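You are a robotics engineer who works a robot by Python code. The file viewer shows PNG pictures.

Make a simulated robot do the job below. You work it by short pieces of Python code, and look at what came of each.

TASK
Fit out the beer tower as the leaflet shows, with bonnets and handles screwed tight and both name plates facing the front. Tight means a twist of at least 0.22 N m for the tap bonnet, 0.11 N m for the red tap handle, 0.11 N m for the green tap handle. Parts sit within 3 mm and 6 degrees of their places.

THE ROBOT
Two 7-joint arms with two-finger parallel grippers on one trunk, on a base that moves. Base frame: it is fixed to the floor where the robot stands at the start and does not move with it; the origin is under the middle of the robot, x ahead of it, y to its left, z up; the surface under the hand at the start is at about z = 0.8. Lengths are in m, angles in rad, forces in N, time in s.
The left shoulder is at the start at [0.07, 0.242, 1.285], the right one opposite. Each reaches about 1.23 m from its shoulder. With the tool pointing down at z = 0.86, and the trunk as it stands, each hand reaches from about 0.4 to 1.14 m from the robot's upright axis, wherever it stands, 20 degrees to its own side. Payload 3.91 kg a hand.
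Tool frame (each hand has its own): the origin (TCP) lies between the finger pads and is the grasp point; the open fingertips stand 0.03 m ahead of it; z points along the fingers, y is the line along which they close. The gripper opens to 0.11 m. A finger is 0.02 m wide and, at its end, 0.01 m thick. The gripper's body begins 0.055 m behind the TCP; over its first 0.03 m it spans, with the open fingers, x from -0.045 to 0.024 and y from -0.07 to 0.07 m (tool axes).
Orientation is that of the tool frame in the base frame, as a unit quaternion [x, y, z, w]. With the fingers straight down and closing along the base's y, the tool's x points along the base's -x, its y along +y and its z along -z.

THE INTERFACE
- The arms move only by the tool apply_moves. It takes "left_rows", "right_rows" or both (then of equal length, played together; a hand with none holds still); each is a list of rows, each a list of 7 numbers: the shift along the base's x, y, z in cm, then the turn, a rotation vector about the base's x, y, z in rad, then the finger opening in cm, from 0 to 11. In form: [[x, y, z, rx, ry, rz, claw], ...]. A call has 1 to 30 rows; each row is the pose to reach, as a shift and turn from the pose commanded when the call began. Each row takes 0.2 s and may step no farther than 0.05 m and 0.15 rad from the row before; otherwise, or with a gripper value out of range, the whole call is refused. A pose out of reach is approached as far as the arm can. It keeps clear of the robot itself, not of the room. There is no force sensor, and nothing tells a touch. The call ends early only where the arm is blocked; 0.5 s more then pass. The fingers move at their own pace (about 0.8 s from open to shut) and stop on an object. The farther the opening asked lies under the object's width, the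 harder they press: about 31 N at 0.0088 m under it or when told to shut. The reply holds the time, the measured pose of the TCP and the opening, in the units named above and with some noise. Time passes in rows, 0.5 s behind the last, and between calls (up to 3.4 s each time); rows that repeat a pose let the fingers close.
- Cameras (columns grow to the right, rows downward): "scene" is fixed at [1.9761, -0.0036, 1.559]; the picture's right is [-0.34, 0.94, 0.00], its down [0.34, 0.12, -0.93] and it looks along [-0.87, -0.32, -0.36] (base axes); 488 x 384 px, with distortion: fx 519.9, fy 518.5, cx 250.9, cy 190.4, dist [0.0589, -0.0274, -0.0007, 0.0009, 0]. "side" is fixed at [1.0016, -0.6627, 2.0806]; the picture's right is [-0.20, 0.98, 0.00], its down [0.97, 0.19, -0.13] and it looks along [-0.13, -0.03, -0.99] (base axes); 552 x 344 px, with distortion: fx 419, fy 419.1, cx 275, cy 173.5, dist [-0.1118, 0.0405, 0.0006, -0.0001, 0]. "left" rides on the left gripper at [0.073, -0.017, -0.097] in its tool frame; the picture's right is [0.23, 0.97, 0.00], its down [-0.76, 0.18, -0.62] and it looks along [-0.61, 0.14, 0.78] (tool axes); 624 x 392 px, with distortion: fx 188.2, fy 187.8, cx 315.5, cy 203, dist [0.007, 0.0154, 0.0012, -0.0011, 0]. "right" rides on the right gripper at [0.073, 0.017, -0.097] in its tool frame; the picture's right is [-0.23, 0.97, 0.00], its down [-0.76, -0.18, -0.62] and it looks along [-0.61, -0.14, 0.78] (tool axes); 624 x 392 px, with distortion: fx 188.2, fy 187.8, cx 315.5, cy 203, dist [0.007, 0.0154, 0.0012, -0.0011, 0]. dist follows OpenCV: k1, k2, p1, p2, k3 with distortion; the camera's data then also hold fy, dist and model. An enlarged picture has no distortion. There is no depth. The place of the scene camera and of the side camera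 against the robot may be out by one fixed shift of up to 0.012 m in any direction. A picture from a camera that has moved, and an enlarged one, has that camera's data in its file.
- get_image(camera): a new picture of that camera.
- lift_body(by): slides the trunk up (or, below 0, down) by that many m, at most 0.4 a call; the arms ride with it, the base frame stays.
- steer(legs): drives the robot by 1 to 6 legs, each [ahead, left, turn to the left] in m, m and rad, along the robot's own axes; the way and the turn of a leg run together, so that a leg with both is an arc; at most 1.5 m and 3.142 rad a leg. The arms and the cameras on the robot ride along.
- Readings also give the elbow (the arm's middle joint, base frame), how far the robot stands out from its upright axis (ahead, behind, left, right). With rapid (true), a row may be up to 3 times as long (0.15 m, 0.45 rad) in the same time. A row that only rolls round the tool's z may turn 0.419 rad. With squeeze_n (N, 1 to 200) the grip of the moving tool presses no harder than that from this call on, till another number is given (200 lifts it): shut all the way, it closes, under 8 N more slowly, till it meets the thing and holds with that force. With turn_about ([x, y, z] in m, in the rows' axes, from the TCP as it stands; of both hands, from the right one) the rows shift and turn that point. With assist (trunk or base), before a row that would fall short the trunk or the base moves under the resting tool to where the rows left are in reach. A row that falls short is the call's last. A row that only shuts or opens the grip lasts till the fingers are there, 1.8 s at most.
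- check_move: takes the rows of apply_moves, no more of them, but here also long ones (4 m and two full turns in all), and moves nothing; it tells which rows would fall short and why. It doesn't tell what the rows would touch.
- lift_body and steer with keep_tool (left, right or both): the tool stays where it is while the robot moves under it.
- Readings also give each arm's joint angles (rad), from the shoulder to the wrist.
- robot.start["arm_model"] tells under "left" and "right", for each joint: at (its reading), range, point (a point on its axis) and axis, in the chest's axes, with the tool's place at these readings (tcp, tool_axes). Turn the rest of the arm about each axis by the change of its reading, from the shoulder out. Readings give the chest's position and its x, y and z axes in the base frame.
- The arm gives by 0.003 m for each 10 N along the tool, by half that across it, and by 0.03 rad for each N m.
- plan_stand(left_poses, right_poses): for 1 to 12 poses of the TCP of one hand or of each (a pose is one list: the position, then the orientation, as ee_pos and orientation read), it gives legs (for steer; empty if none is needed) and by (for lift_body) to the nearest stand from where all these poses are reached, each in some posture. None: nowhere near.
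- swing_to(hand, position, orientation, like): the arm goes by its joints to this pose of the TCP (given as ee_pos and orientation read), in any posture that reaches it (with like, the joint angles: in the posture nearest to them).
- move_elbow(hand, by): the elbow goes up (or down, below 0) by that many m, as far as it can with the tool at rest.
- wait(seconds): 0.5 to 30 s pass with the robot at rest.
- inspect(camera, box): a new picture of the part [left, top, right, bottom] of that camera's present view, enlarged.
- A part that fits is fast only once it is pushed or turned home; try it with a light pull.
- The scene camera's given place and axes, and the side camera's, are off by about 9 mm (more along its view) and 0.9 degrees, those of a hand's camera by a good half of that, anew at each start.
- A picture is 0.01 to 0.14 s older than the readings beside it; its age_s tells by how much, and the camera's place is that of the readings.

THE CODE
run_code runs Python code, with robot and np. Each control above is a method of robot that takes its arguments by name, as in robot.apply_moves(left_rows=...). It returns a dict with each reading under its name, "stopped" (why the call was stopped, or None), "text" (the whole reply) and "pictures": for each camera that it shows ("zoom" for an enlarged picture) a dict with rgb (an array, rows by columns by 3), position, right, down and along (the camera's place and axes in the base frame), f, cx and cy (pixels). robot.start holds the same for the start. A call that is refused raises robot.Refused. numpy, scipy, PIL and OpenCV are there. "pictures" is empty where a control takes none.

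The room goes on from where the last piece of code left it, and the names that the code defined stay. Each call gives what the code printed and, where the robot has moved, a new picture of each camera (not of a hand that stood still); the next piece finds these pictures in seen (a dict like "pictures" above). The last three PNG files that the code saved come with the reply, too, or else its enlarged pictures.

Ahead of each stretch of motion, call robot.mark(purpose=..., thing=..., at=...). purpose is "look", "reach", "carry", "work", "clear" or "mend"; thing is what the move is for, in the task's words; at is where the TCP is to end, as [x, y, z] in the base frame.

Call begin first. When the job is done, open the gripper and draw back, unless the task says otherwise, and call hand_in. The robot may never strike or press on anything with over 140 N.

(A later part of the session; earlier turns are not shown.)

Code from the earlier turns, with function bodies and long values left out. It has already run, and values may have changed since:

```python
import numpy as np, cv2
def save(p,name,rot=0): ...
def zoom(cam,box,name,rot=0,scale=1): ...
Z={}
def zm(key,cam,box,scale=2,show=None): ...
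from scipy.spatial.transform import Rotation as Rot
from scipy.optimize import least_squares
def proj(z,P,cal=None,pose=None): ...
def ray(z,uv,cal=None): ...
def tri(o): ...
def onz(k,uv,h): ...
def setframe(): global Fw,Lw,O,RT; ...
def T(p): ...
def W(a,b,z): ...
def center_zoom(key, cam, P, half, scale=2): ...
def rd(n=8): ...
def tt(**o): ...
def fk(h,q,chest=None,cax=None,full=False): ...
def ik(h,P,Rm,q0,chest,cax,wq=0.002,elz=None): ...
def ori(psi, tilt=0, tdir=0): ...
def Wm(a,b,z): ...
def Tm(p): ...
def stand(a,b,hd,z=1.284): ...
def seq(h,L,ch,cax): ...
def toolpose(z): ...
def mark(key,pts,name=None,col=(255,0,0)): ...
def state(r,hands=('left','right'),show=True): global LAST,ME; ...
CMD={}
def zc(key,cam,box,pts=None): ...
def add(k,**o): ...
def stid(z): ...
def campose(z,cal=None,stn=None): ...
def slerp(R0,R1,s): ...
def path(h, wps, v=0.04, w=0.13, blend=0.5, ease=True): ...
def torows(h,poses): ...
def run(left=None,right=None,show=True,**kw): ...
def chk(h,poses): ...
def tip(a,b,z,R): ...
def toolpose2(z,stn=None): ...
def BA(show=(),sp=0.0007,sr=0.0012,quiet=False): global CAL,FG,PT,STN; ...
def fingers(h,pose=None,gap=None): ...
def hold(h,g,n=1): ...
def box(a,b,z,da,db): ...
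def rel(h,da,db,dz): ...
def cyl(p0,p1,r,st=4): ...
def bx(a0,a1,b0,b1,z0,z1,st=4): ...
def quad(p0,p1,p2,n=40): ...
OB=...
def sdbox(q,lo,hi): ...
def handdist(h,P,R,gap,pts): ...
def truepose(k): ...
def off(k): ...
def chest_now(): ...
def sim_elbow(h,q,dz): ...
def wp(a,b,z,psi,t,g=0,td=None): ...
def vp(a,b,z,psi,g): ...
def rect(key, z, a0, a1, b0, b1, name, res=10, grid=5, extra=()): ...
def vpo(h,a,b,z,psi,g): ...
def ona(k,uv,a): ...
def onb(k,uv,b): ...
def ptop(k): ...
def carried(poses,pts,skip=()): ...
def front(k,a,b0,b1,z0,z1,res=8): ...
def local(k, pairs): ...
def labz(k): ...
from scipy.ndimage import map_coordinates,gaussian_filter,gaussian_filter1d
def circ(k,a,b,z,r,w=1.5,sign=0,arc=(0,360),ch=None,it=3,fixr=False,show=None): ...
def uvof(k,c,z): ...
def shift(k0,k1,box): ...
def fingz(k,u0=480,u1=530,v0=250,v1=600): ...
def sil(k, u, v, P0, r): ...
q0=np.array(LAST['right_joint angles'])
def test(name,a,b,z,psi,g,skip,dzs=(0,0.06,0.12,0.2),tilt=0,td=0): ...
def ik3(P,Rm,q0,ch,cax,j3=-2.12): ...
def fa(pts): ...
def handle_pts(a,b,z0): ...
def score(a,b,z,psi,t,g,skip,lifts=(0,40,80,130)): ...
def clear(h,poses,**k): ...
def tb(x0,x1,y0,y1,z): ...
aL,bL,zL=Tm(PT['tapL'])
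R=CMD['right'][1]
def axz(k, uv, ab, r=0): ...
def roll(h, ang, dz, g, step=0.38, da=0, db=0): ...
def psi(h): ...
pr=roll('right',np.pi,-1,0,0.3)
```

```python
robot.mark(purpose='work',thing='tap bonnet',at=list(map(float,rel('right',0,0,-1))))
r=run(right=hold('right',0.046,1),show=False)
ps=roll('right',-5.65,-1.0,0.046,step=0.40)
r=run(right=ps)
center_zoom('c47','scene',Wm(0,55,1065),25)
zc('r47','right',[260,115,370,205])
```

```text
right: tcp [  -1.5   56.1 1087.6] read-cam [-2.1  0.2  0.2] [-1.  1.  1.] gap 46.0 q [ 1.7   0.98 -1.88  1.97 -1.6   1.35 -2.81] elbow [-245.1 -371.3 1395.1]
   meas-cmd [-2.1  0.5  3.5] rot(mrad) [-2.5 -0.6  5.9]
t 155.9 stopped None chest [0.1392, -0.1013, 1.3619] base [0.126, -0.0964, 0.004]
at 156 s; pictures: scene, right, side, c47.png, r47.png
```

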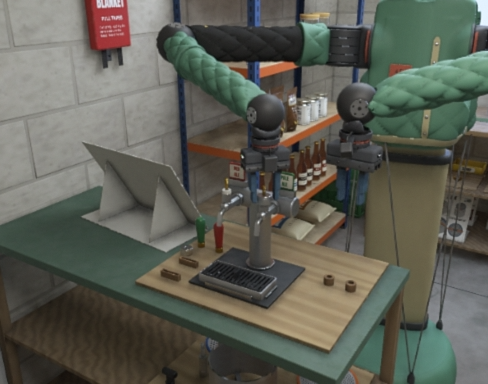

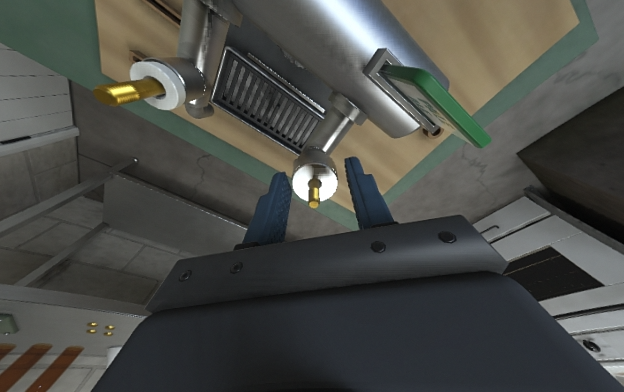

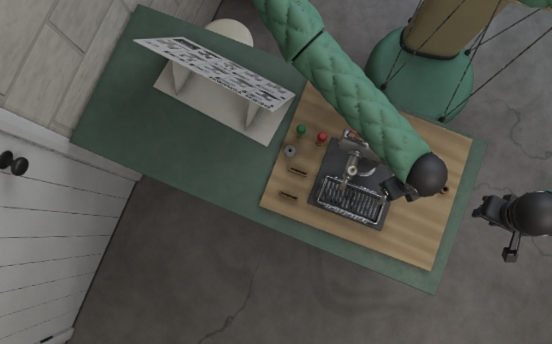

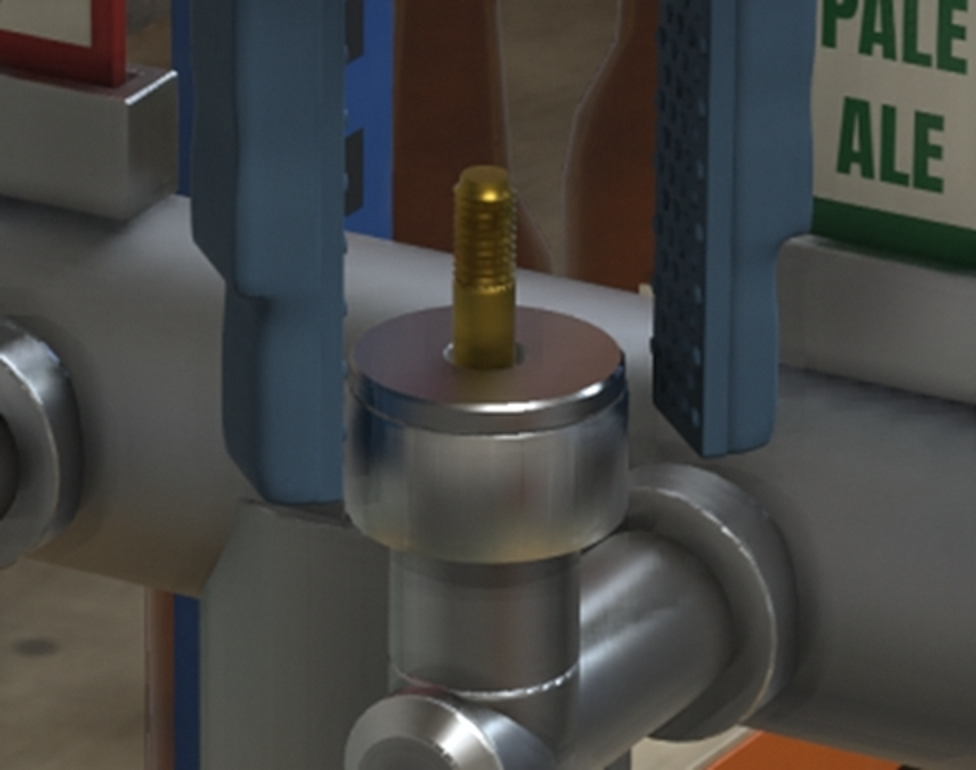

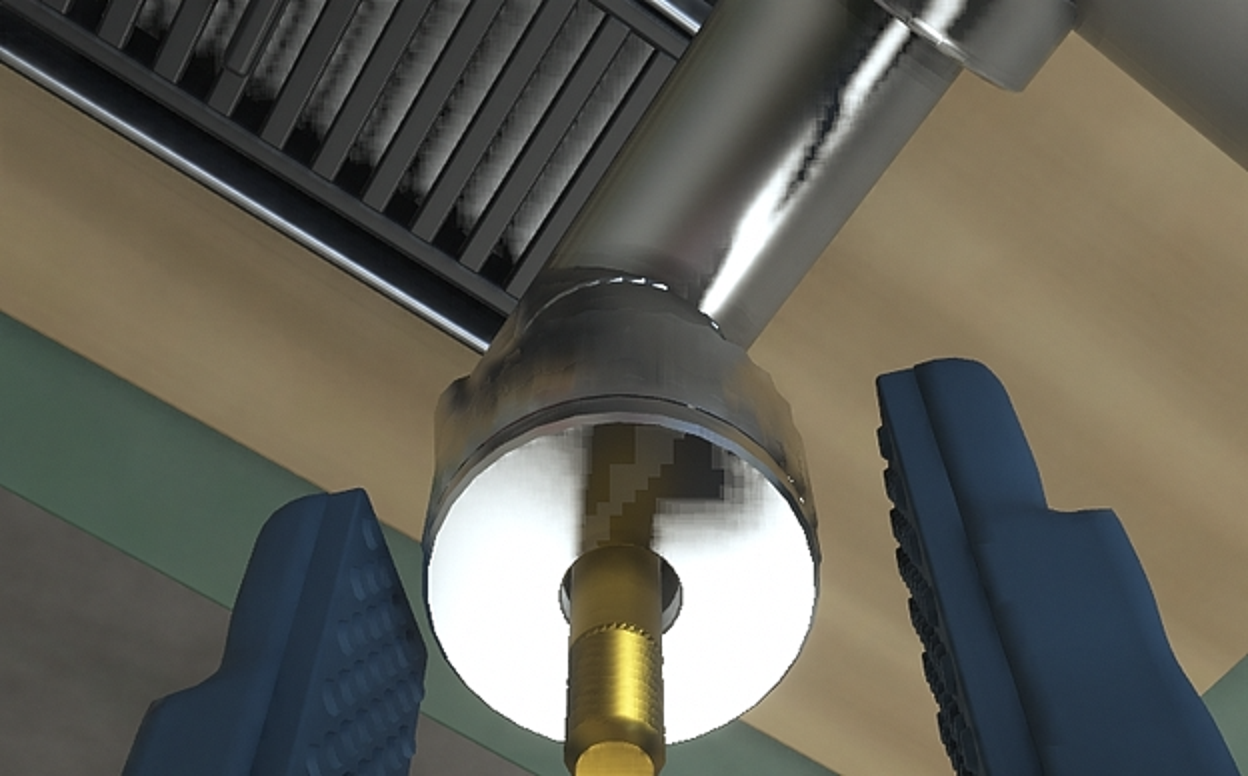

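```python
robot.mark(purpose='work',thing='tap bonnet',at=list(map(float,rel('right',1,0,-4.5))))
P=rel('right',1.0,0,-2.5); R=CMD['right'][1]
r=run(right=[(P,R,0.042),(P,R,0)],squeeze_n=20)
ps=roll('right',5.65,-2.0,0,step=0.38)
r=run(right=ps,squeeze_n=20)
center_zoom('c48','scene',Wm(0,55,1065),25)
zc('r48','right',[260,115,370,205])
```

```text
right: tcp [   0.9   56.6 1082.1] read-cam [-0.3 -0.8  0. ] [-2.  2. -1.] gap 35.0 q [ 1.69  0.98 -1.88  1.97 -1.6   1.34 -2.8 ] elbow [-246.1 -370.6 1391.4]
   meas-cmd [-0.7  1.   0.4] rot(mrad) [ 2.7 -3.2 -2.8]
t 157.0 stopped None chest [0.1395, -0.1017, 1.3619] base [0.126, -0.0964, 0.004]
right: tcp [  -0.3   53.6 1081.8] read-cam [-0.  -1.3  0. ] [0. 2. 1.] gap 34.4 q [ 1.64  0.99 -1.83  1.96 -1.62  1.37  2.85] elbow [-242.3 -370.6 1381.4]
   meas-cmd [-1.9 -2.   2.2] rot(mrad) [-6.9  2.7 -3.3]
t 160.6 stopped None chest [0.138, -0.1031, 1.369] base [0.126, -0.0964, 0.004]
at 161 s; pictures: scene, right, side, c48.png, r48.png
```

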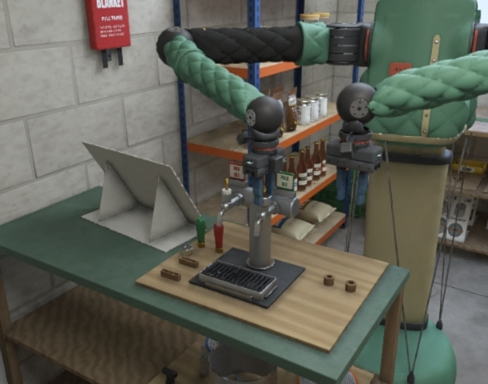

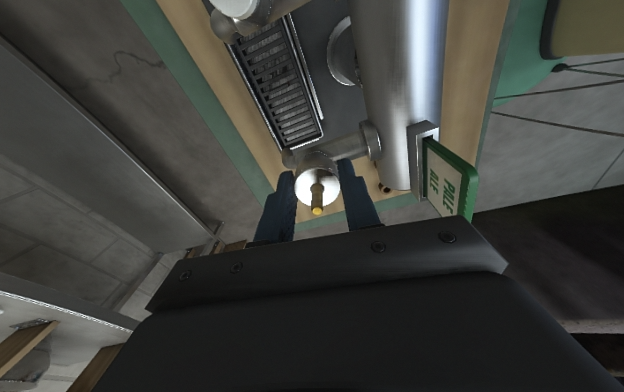

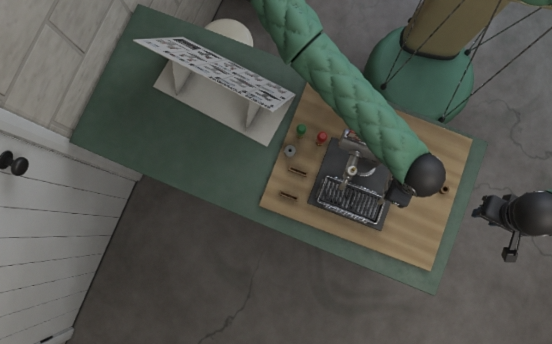

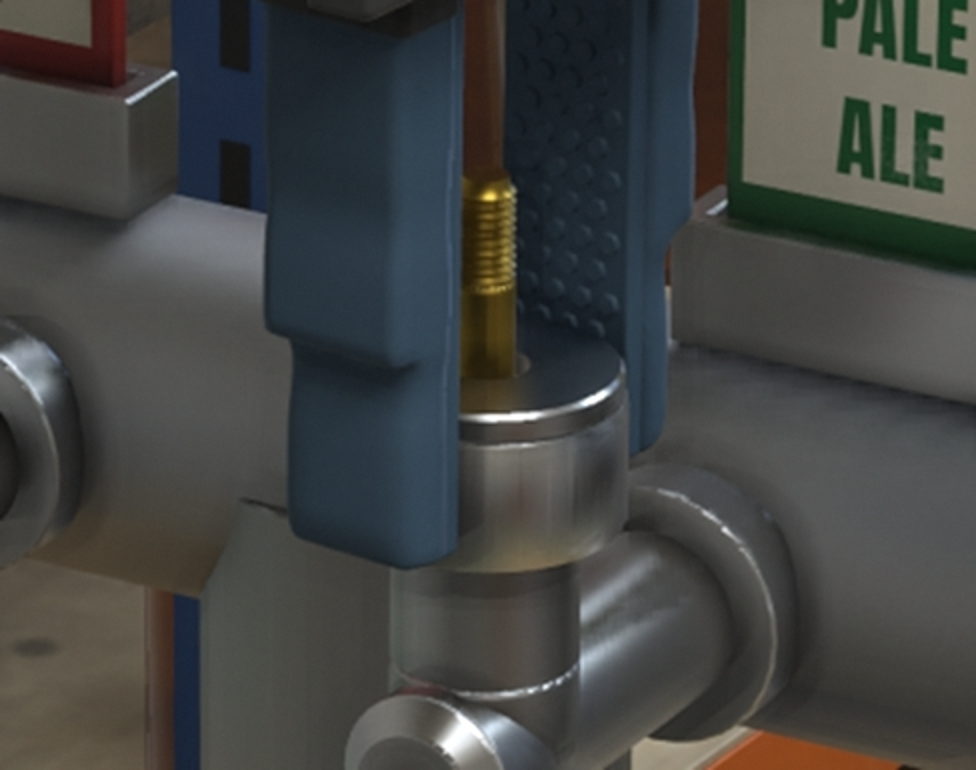

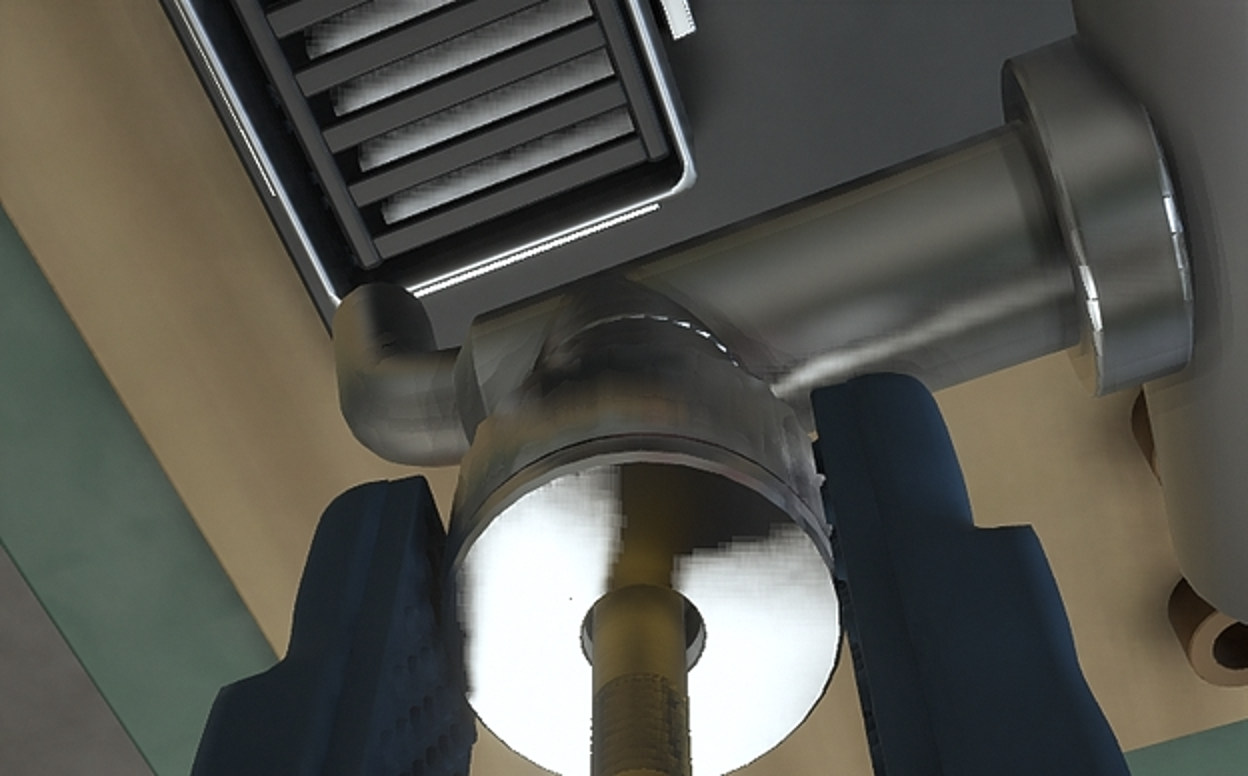

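```python
def stroke(ang,feed,sq,gopen,dz0=0,da=0,db=0,back=None):
    back=ang if back is None else back
    run(right=hold('right',gopen,1),show=False)
    ps=roll('right',-back,dz0,gopen,step=0.40,da=da,db=db)
    ps=ps+[(ps[-1][0],ps[-1][1],0)]
    run(right=ps,squeeze_n=sq)
    return run(right=roll('right',ang,-feed,0,step=0.38),squeeze_n=sq)
def rimv(k,u0,u1,v0,v1,sign=-1):
    z=Z[k]; g=z['rgb'].astype(float).mean(2); s=z['scale']
    col=g[int(v0/s):int(v1/s),int(u0/s):int(u1/s)].mean(1); d=gaussian_filter1d(col,0.8,order=1)*sign
    j=d[1:-1].argmax()+1; dj=0.5*(d[j-1]-d[j+1])/(d[j-1]-2*d[j]+d[j+1])
    return round((int(v0/s)+j+dj+0.5)*s,1)
for k in ['c46','c47','c48']: print(k,rimv(k,490,510,540,600),rimv(k,490,510,390,440))
robot.mark(purpose='work',thing='tap bonnet',at=list(map(float,rel('right',0,0,-1.2))))
r=stroke(5.65,1.7,20,0.044,dz0=0.5)
center_zoom('c49','scene',Wm(0,55,1065),25)
for k in ['c49']: print(k,rimv(k,490,510,540,610),rimv(k,490,510,390,450))
```

```text
c46 563.1 412.6
c47 563.0 412.0
c48 572.6 421.7
right: tcp [   1.8   56.5 1083.2] read-cam [-0.6 -0.1 -0. ] [-2.  1. -1.] gap 34.7 q [ 1.69  0.98 -1.88  1.96 -1.6   1.35 -2.81] elbow [-243.7 -374.  1388.5]
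   meas-cmd [0.2 0.9 3. ] rot(mrad) [ 0.3  0.3 -0.3]
t 166.0 stopped None chest [0.1378, -0.1012, 1.3646] base [0.126, -0.0964, 0.004]
right: tcp [  -1.3   56.9 1080.2] read-cam [-1.5 -1.5  0.2] [-1.  2.  2.] gap 34.2 q [ 1.66  0.99 -1.84  1.96 -1.61  1.37  2.84] elbow [-246.7 -370.7 1379.7]
   meas-cmd [-2.9  1.2  1.7] rot(mrad) [ 3.5  3.5 -4.7]
t 169.6 stopped None chest [0.1371, -0.1024, 1.3605] base [0.1261, -0.0964, 0.004]
c49 582.9 432.7
at 170 s; pictures: scene, side, c49.png
```

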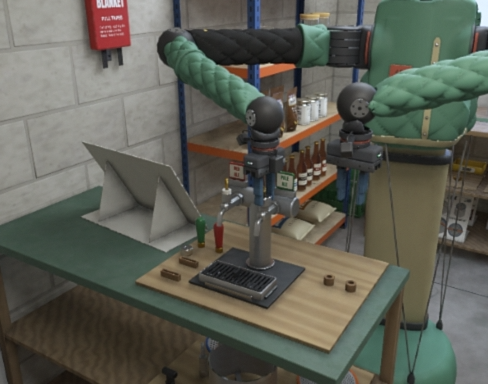

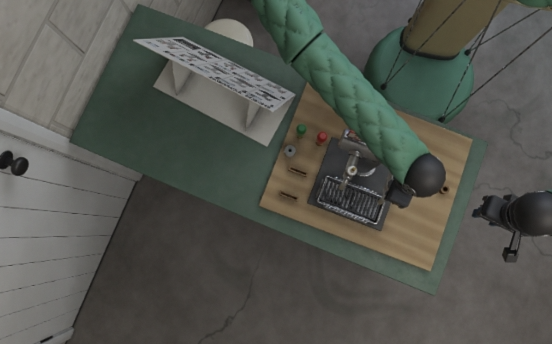

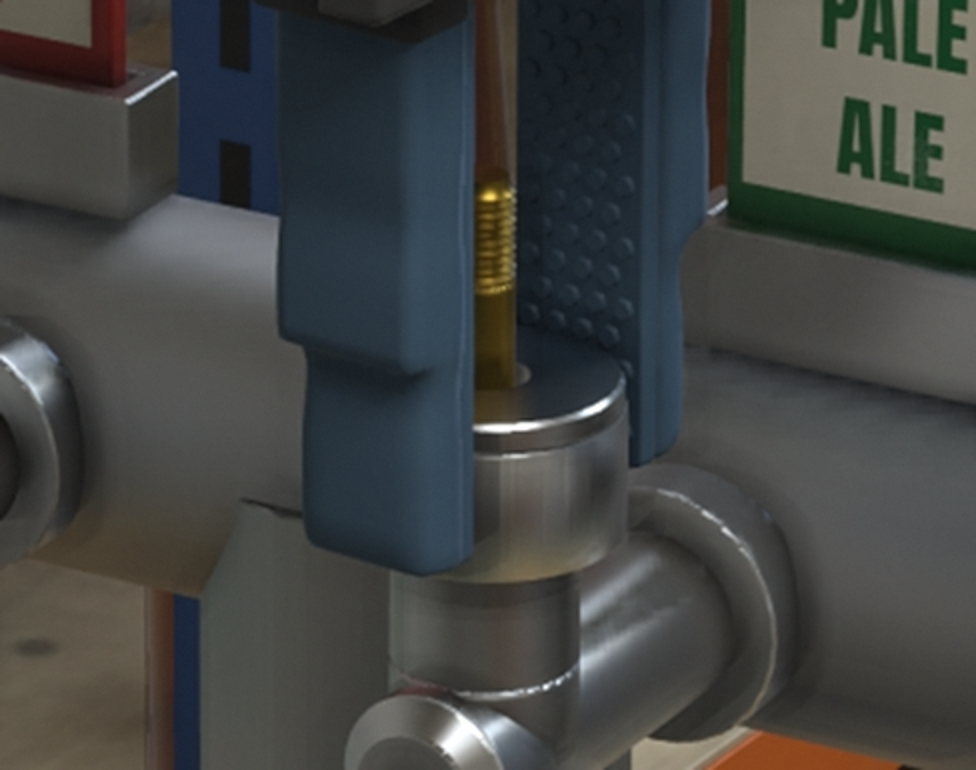

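```python
def yawerr(n=12,h='right'):
    E=[];Q=[]
    for i in range(n):
        r=robot.get_image(camera='side')
        if h+'_orientation' not in r: print(r.keys()); return
        E.append(Rot.from_matrix(Rot.from_quat(r[h+'_orientation']).as_matrix()@CMD[h][1].T).as_rotvec()*1000)
    E=np.array(E); print('rot err',E.mean(0).round(1),'sd',E.std(0).round(1),'t',r['t'])
robot.mark(purpose='work',thing='tap bonnet',at=list(map(float,rel('right',0,0,-0.7))))
r=stroke(3.2,1.1,20,0.044,dz0=0.4,back=5.65)
center_zoom('c50','scene',Wm(0,55,1065),25)
for k in ['c50']: print(k,rimv(k,490,510,540,620),rimv(k,490,510,400,455))
yawerr(6)
```

```text
right: tcp [   0.2   55.4 1081.4] read-cam [-2.4  0.6  0.6] [-1.  3. -0.] gap 35.1 q [ 1.67  0.99 -1.86  1.96 -1.61  1.35 -2.81] elbow [-245.2 -375.7 1384.6]
   meas-cmd [-1.4 -0.2  2.5] rot(mrad) [ 1.  -2.7  0.3]
t 175.0 stopped None chest [0.1386, -0.1022, 1.3652] base [0.126, -0.0964, 0.004]
right: tcp [  -1.9   56.  1079.7] read-cam [ 2.2  0.9 -0.3] [ 0.  1. -1.] gap 35.1 q [ 1.64  0.99 -1.84  1.96 -1.62  1.36  0.39] elbow [-247.4 -372.7 1381.9]
   meas-cmd [-3.5  0.3  1.9] rot(mrad) [-1.4  2.3  1.1]
t 177.4 stopped None chest [0.1379, -0.1013, 1.3671] base [0.126, -0.0964, 0.004]
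c50 586.5 436.1
dict_keys(['stopped', 'text', 'taken', 'pictures'])
at 177 s; pictures: scene, right, side, c50.png
```

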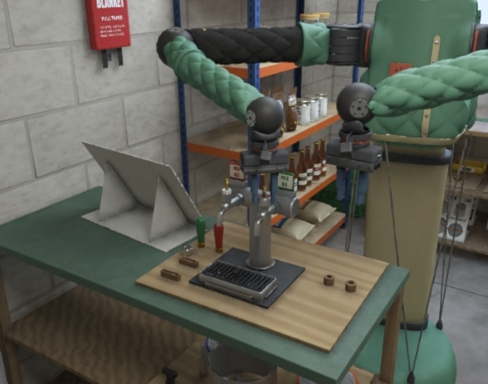

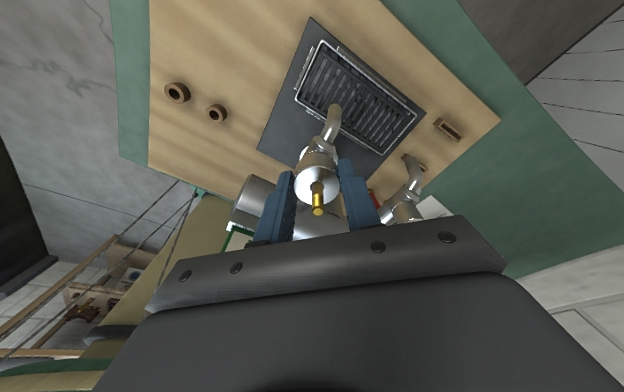

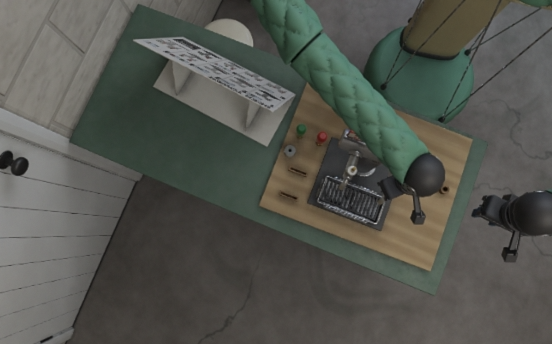

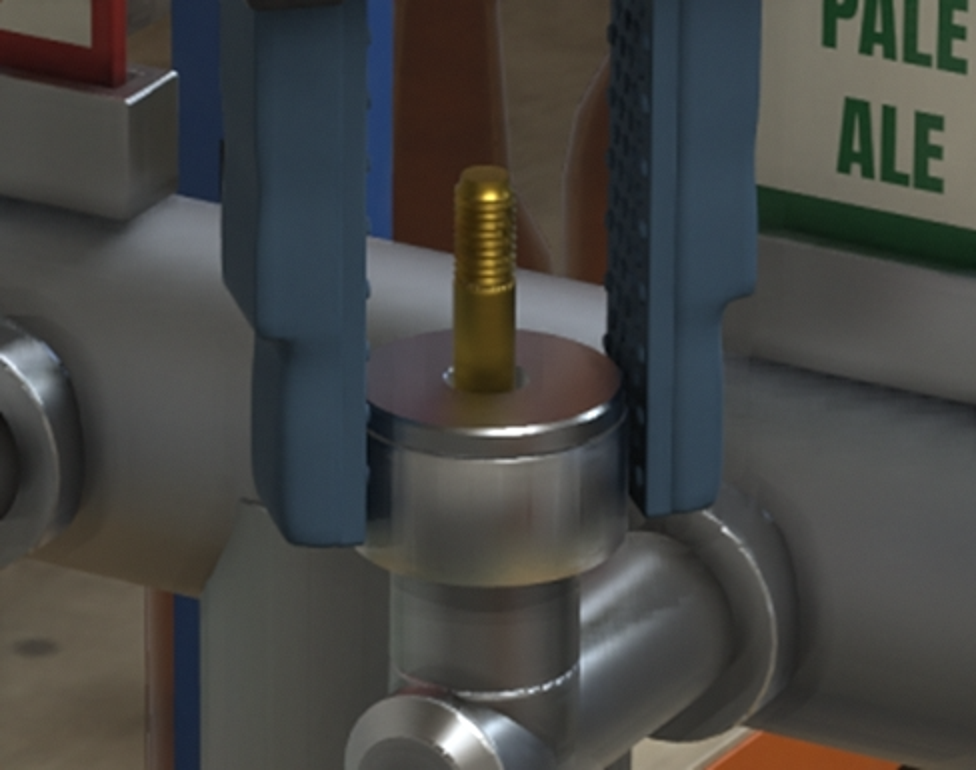

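```python
for i in range(5):
    p=robot.get_image(camera='right')['pictures']['right']
    print(np.round(p['position'],5),np.round(p['right'],5),p.get('age_s'))
print(LAST['text'])
```

```text
[ 0.9073 -0.3676  1.1762] [ 0.347  -0.9379  0.0003] 0.04
[ 0.9073 -0.3676  1.1762] [ 0.347  -0.9379  0.0003] 0.04
[ 0.9073 -0.3676  1.1762] [ 0.347  -0.9379  0.0003] 0.04
[ 0.9073 -0.3676  1.1762] [ 0.347  -0.9379  0.0003] 0.04
[ 0.9073 -0.3676  1.1762] [ 0.347  -0.9379  0.0003] 0.04
t: 177.4
left_ee_pos: [0.8796, -0.178, 1.1317]
left_orientation: [0.991, -0.134, 0.0, -0.001]
left_finger_gap: 0.0359
left_joint angles: [1.758, 0.33, -1.878, 1.696, -1.429, 1.304, 1.054]
left_elbow: [0.7079, 0.2869, 1.4524]
right_ee_pos: [0.8392, -0.3929, 1.08]
right_orientation: [0.958, 0.288, -0.001, 0.0]
right_finger_gap: 0.0351
right_joint angles: [1.642, 0.991, -1.836, 1.965, -1.623, 1.365, 0.391]
right_elbow: [0.5191, -0.7716, 1.3819]
right joints allow a turn about the tool's z of: [2.618, -3.316]
trunk travel left (down, up): [-0.809, 0.131]
robot x, y, heading: [0.126, -0.0964, 0.004]
stands out: [0.856, 0.27, 0.463, 0.769]
chest position: [0.1379, -0.1013, 1.3671]
chest axes: [[0.9999, 0.0002, -0.0103], [-0.0002, 1.0, 0.0032], [0.0103, -0.0032, 0.9999]]
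at 177 s; pictures: none, as the robot has not moved
```

```python
def full(h='right'):
    return robot.get_image(camera=h)['pictures'][h]
def relrot(p1,p2,verbose=True):
    # rotation (and small shift) of the hand camera between two full pictures, from far features
    g1=cv2.cvtColor(p1['rgb'],cv2.COLOR_RGB2GRAY); g2=cv2.cvtColor(p2['rgb'],cv2.COLOR_RGB2GRAY)
    m=np.zeros_like(g1); m[4:205,8:-8]=255; m[120:,230:410]=0; m[205:300,8:130]=255; m[205:250,520:-8]=255
    c=cv2.goodFeaturesToTrack(g1,400,0.01,5,mask=m)
    c2,st,er=cv2.calcOpticalFlowPyrLK(g1,g2,c,None,winSize=(15,15),maxLevel=3)
    K=np.array([[p1['f'],0,p1['cx']],[0,p1.get('fy',p1['f']),p1['cy']],[0,0,1]]); D=np.array(p1['dist'],float)
    ok=st.ravel()==1
    def rays(c):
        x=cv2.undistortPoints(c[ok],K,D).reshape(-1,2); x=np.c_[x,np.ones(len(x))]; return x/np.linalg.norm(x,axis=1)[:,None]
    R1=np.array([p1['right'],p1['down'],p1['along']]).T; a=rays(c)@R1.T; b=rays(c2)@R1.T
    pos=np.array(p1['position'])
    # depth: board/table plane, else floor or wall
    t=np.where(a[:,2]<-0.05,(0.805-pos[2])/np.minimum(a[:,2],-0.05),2.0); X=T(pos+a*t[:,None])*1000
    ontable=(X[:,0]>-230)&(X[:,0]<260)&(X[:,1]<380)&(X[:,1]>-900)
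    t=np.where(ontable,t,np.minimum(pos[2]/np.maximum(-a[:,2],0.3),2.0))
    def f(x):
        v=a*t[:,None]-x[3:]; v=v@Rot.from_rotvec(x[:3]).as_matrix(); v/=np.linalg.norm(v,axis=1)[:,None]
        return np.r_[((v-b)*188).ravel(),x[3:]/0.003*0.1]
    s=least_squares(f,np.zeros(6),loss='cauchy',f_scale=0.1,x_scale=0.001)
    if verbose: print('n',len(a),'rot mrad',np.round(s.x[:3]@RT*1000,1),'shift mm',np.round(s.x[3:]@RT*1000,2),'med res',np.round(np.median(abs(s.fun)),3))
    return s.x
robot.mark(purpose='work',thing='tap bonnet',at=list(map(float,rel('right',0,0,0))))
r=run(right=roll('right',0.5,0,0,step=0.2),squeeze_n=26)
pa=full()
center_zoom('c51','scene',Wm(0,55,1065),25)
for k in ['c51']: print(k,rimv(k,490,510,540,620),rimv(k,490,510,400,455))
pa2=full()
relrot(pa,pa2)
```

```text
right: tcp [  -0.2   56.1 1080. ] read-cam [ 1.8 -0.  -0.2] [-1.  4.  1.] gap 35.1 q [ 1.65  0.99 -1.84  1.96 -1.62  1.37  0.89] elbow [-244.2 -374.9 1377.5]
   meas-cmd [-1.8  0.5  2.2] rot(mrad) [-0.6  6.   2.7]
t 178.5 stopped None chest [0.1386, -0.1015, 1.3636] base [0.126, -0.0964, 0.004]
c51 586.6 436.2
n 143 rot mrad [ 0.1  0.4 -0. ] shift mm [ 0.15 -0.05 -0.1 ] med res 0.022
at 178 s; pictures: scene, right, side, c51.png
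```

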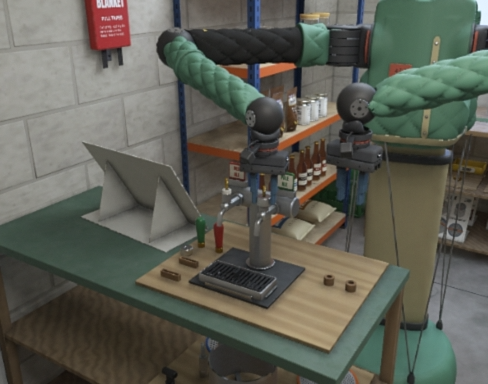

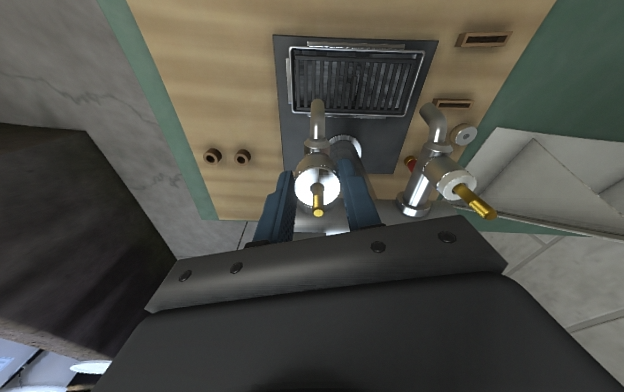

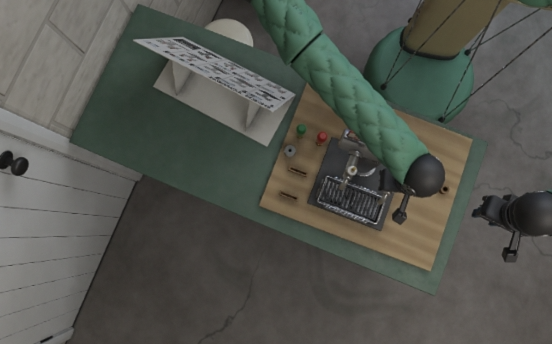

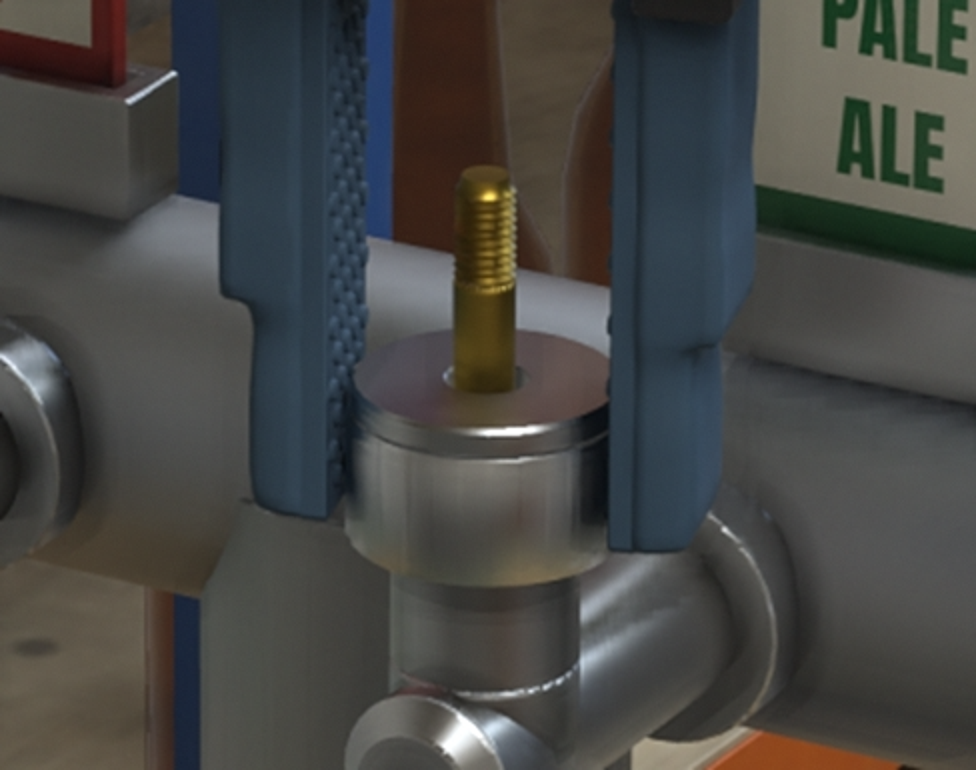

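```python
pa=full()
robot.mark(purpose='clear',thing='tap bonnet',at=list(map(float,rel('right',0,0,0))))
r=run(right=hold('right',0.046,1))
pb=full()
relrot(pa,pb)
center_zoom('c52','scene',Wm(0,55,1065),25)
for k in ['c52']: print(k,rimv(k,490,510,540,620),rimv(k,490,510,400,455))
```

```text
right: tcp [   0.5   55.3 1080.6] read-cam [ 1.  -0.8  1. ] [-1.  2.  1.] gap 45.9 q [ 1.65  0.99 -1.84  1.96 -1.62  1.37  0.89] elbow [-246.  -373.5 1378.9]
   meas-cmd [-1.1 -0.3  2.9] rot(mrad) [-0.1  5.8  1.2]
t 179.6 stopped None chest [0.1386, -0.1011, 1.3636] base [0.126, -0.0964, 0.004]
n 137 rot mrad [ 1.8 -1.4 -2.2] shift mm [-1.24 -0.88 -0.25] med res 0.098
c52 586.6 436.2
at 180 s; pictures: scene, right, side, c52.png
```

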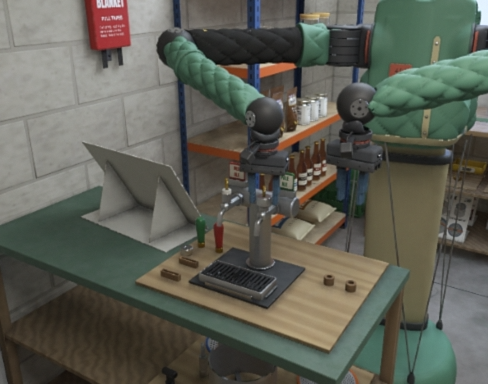

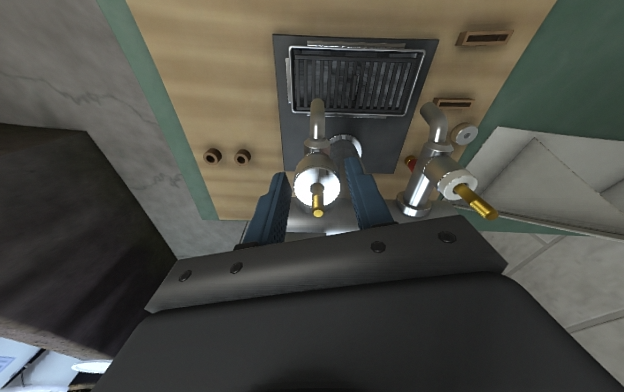

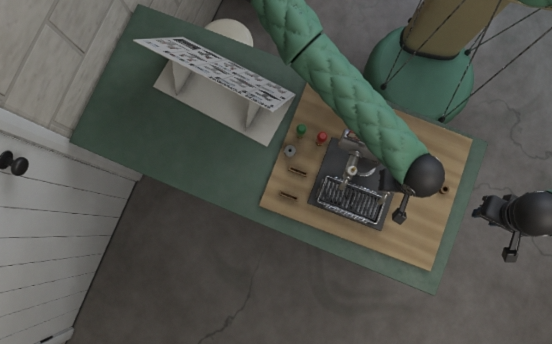

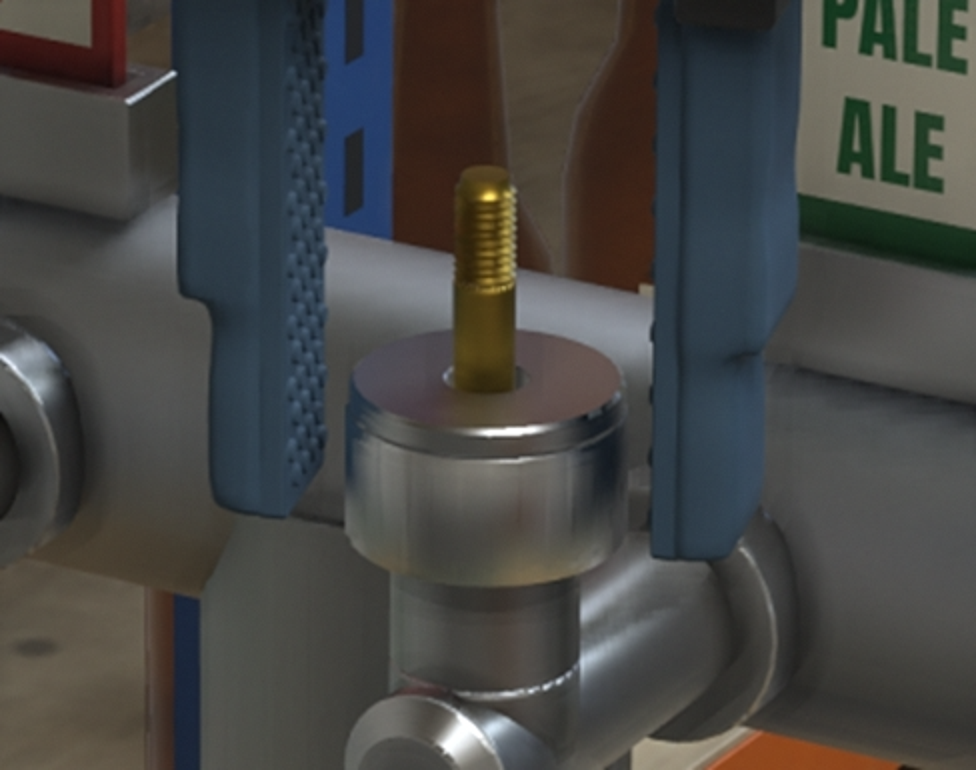

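```python
from PIL import Image
ims=[]
for k,dv in [('c47',-24),('c49',-4),('c50',0),('c51',0),('c52',0)]:
    a=Z[k]['rgb']; s=Z[k]['scale']
    c=a[int((400+dv)/s):int((600+dv)/s),int(340/s):int(640/s)]
    ims.append(cv2.resize(c,None,fx=4,fy=4,interpolation=cv2.INTER_CUBIC))
ims.append(np.zeros_like(ims[0]))
im=np.vstack([np.hstack(ims[:2]),np.hstack(ims[2:4]),np.hstack(ims[4:6])])
im=np.clip((im.astype(float)-30)*1.7,0,255).astype(np.uint8)
Image.fromarray(im).save('cmp.png')
import matplotlib
matplotlib.use('Agg')
import matplotlib.pyplot as plt
plt.figure(figsize=(14,7))
for k,dv in [('c47',-24),('c48',-14),('c49',-4),('c50',0),('c51',0),('c52',0)]:
    a=Z[k]['rgb'].astype(float).mean(2); s=Z[k]['scale']
    p=a[int((475+dv)/s):int((530+dv)/s),int(370/s):int(610/s)].mean(0); plt.plot(p/p[55:100].mean(),label=k)
plt.legend(); plt.savefig('prof.png')
```

```text
Traceback (most recent call last):
  File "code104", line 11, in <module>
    import matplotlib
ModuleNotFoundError: No module named 'matplotlib'
at 180 s; pictures: cmp.png
```

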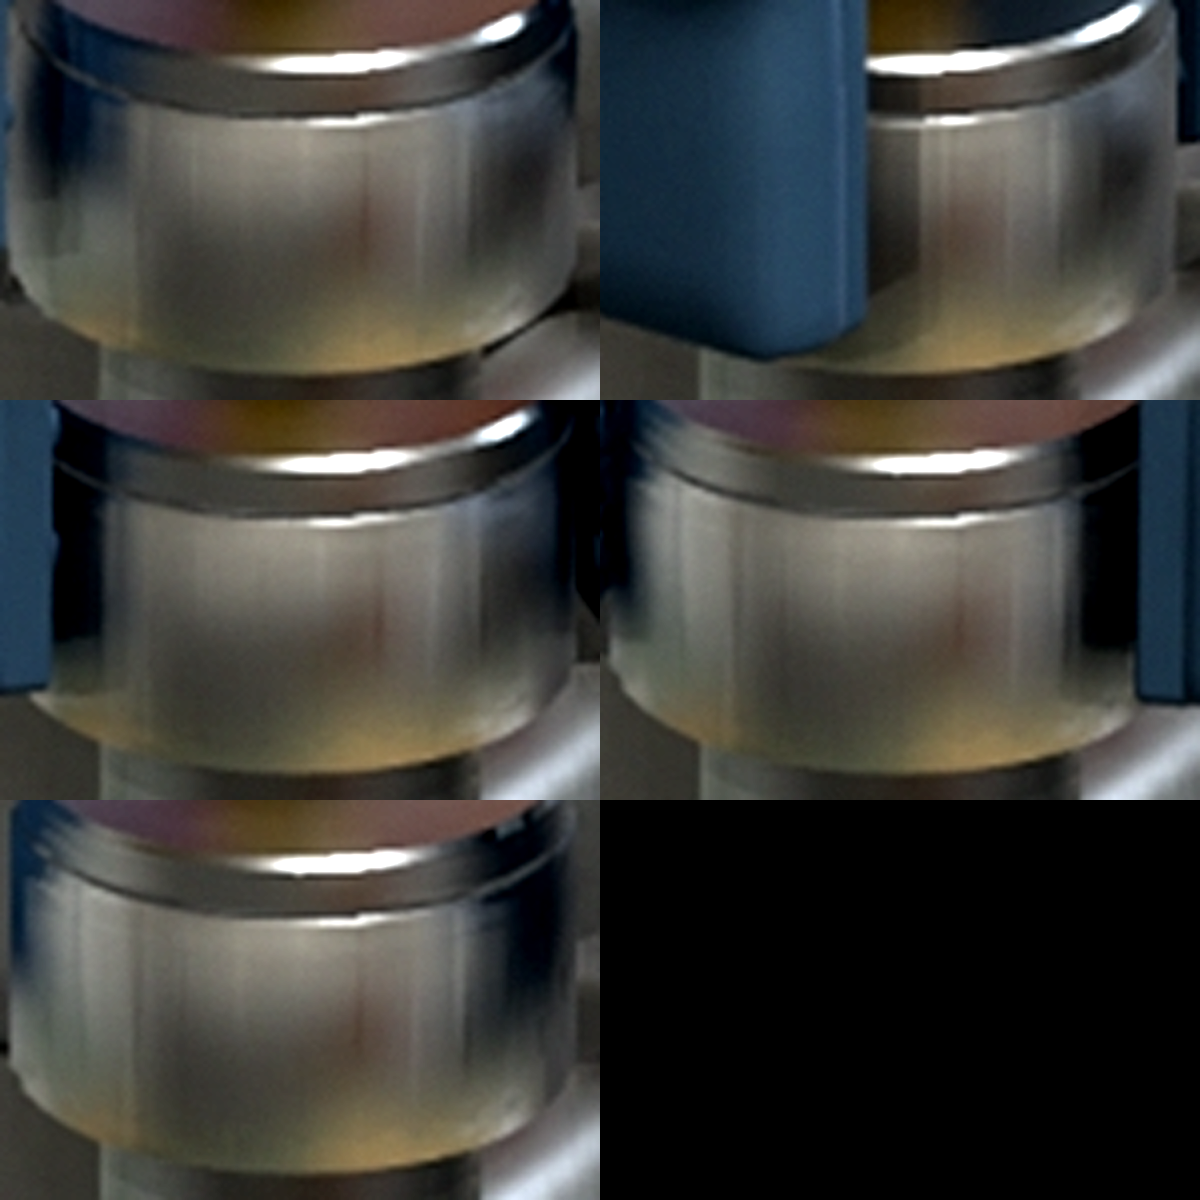

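```python
robot.mark(purpose='work',thing='tap bonnet',at=list(map(float,rel('right',0,0,0))))
R0=CMD['right'][1]; P0=CMD['right'][0]
rz=lambda a:Rot.from_euler('z',-a).as_matrix()
r=run(right=[(P0,R0,0)]+[(P0,rz(a)@R0,0) for a in (0.05,0.11,0.16,0.19,0.21,0.22)],squeeze_n=200)
pc=full()
x=relrot(pb,pc)
center_zoom('c53','scene',Wm(0,55,1065),25)
for k in ['c53']: print(k,rimv(k,490,510,540,620),rimv(k,490,510,400,455))
def cmp(keys,box=(340,400,640,600),name='cmp.png'):
    ims=[]
    for k in keys:
        a=Z[k]['rgb']; s=Z[k]['scale']
        ims.append(cv2.resize(a[int(box[1]/s):int(box[3]/s),int(box[0]/s):int(box[2]/s)],None,fx=4,fy=4,interpolation=cv2.INTER_CUBIC))
    im=np.clip((np.vstack(ims).astype(float)-30)*1.7,0,255).astype(np.uint8); Image.fromarray(im).save(name)
cmp(['c50','c52','c53'])
```

```text
right: tcp [  -0.3   55.8 1078.7] read-cam [ 1.7 -0.4 -1. ] [ 1.  1. -1.] gap 34.4 q [ 1.64  0.99 -1.83  1.96 -1.63  1.36  1.1 ] elbow [-246.8 -376.2 1382.2]
   meas-cmd [-1.9  0.2  0.9] rot(mrad) [-0.5 -1.4 12.3]
t 181.8 stopped None chest [0.1385, -0.1018, 1.3691] base [0.126, -0.0964, 0.004]
n 164 rot mrad [   7.6    9.8 -197.3] shift mm [  3.66 -20.78  -0.86] med res 0.716
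c53 586.6 436.2
at 182 s; pictures: scene, right, side, c53.png, cmp.png
```

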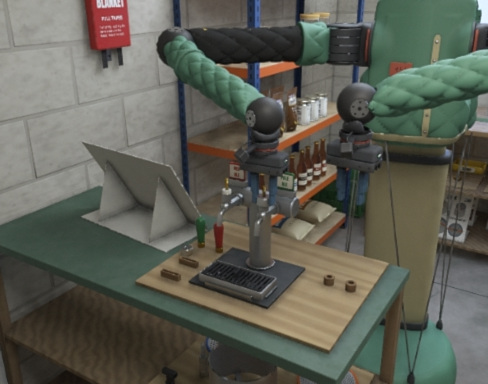

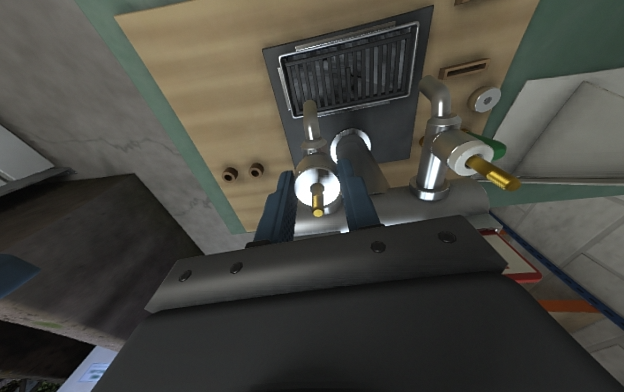

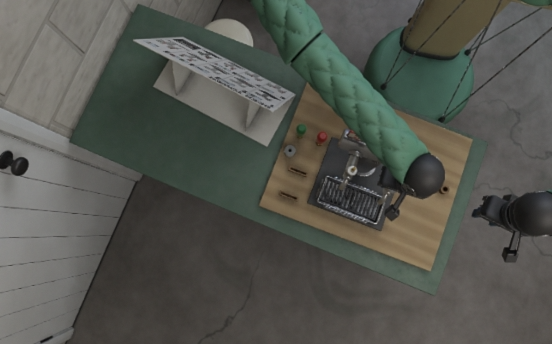

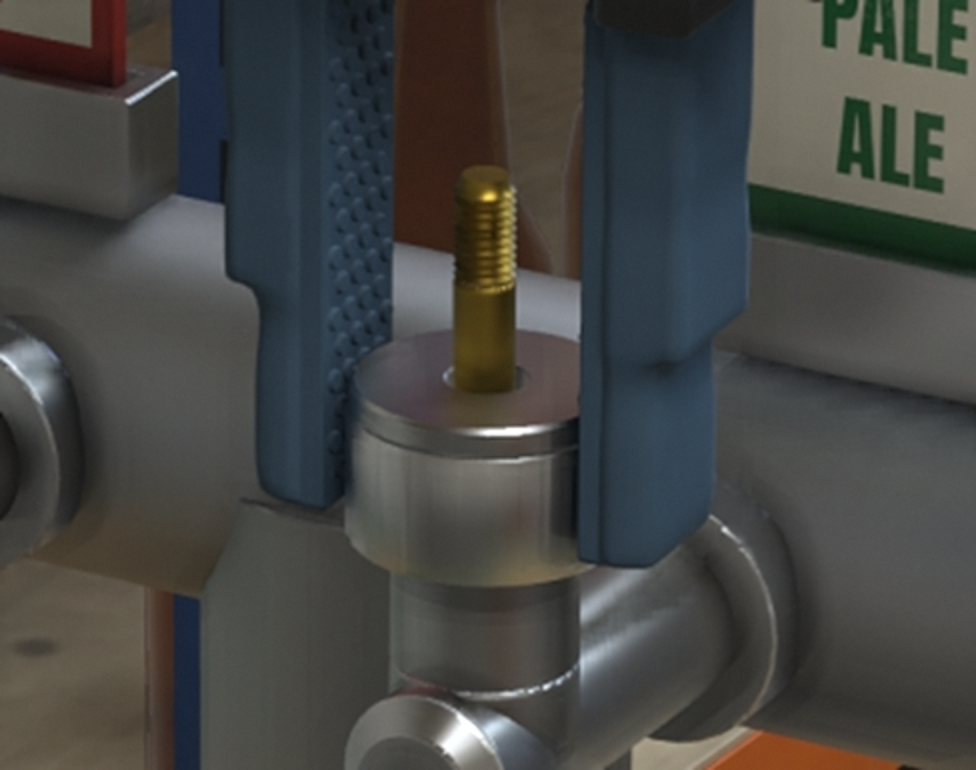

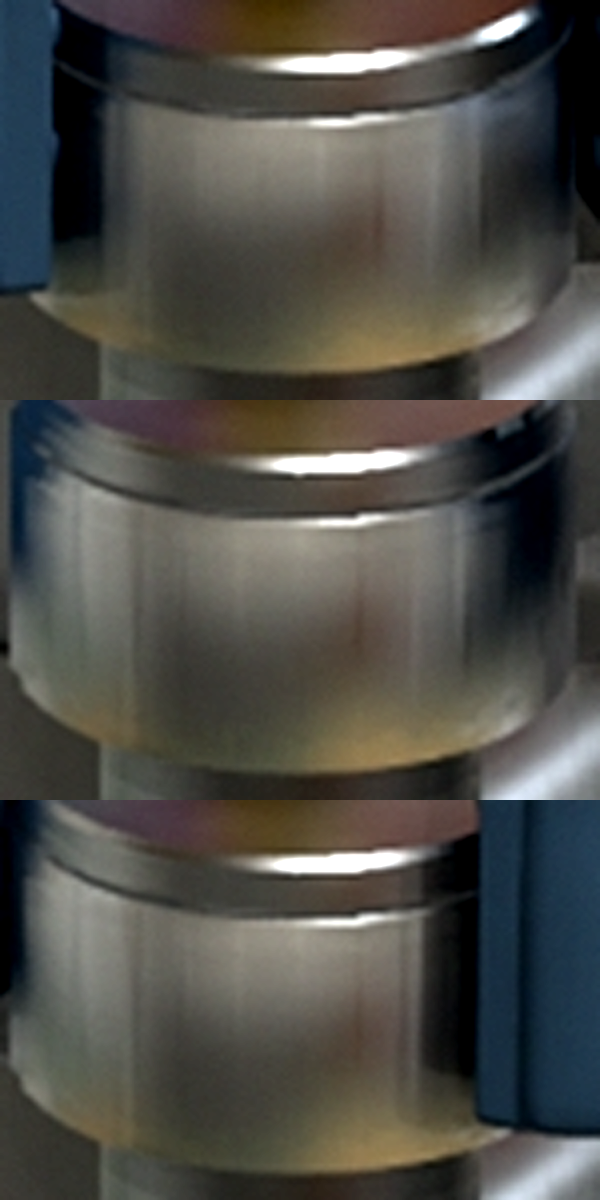

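```python
pc=full()
robot.mark(purpose='clear',thing='tap bonnet',at=list(map(float,rel('right',0,0,0))))
r=run(right=hold('right',0.046,1))
pd=full()
relrot(pc,pd)
zc('r54','right',[380,90,520,210])
print(OB.keys())
print(q0)
```

```text
right: tcp [  -0.5   55.  1078.4] read-cam [ 0.5 -1.   0. ] [-1.  0.  1.] gap 46.2 q [ 1.64  0.99 -1.83  1.96 -1.63  1.36  1.11] elbow [-244.3 -372.2 1381.5]
   meas-cmd [-2.2 -0.6  0.6] rot(mrad) [0.9 0.1 4.3]
t 182.8 stopped None chest [0.1387, -0.1019, 1.369] base [0.126, -0.0964, 0.004]
n 197 rot mrad [  1.   -0.6 -10.7] shift mm [-1.27 -0.49 -1.01] med res 0.093
dict_keys(['column', 'bar', 'holdR', 'holdL', 'leaflet', 'hred', 'hgrn', 'tapR', 'tapL', 'predT', 'pgrnT', 'standR', 'standG', 'levR', 'levL', 'bon2'])
[ 1.777  1.152 -1.984  1.967 -1.587  1.325 -1.134]
at 183 s; pictures: scene, right, side, r54.png
```

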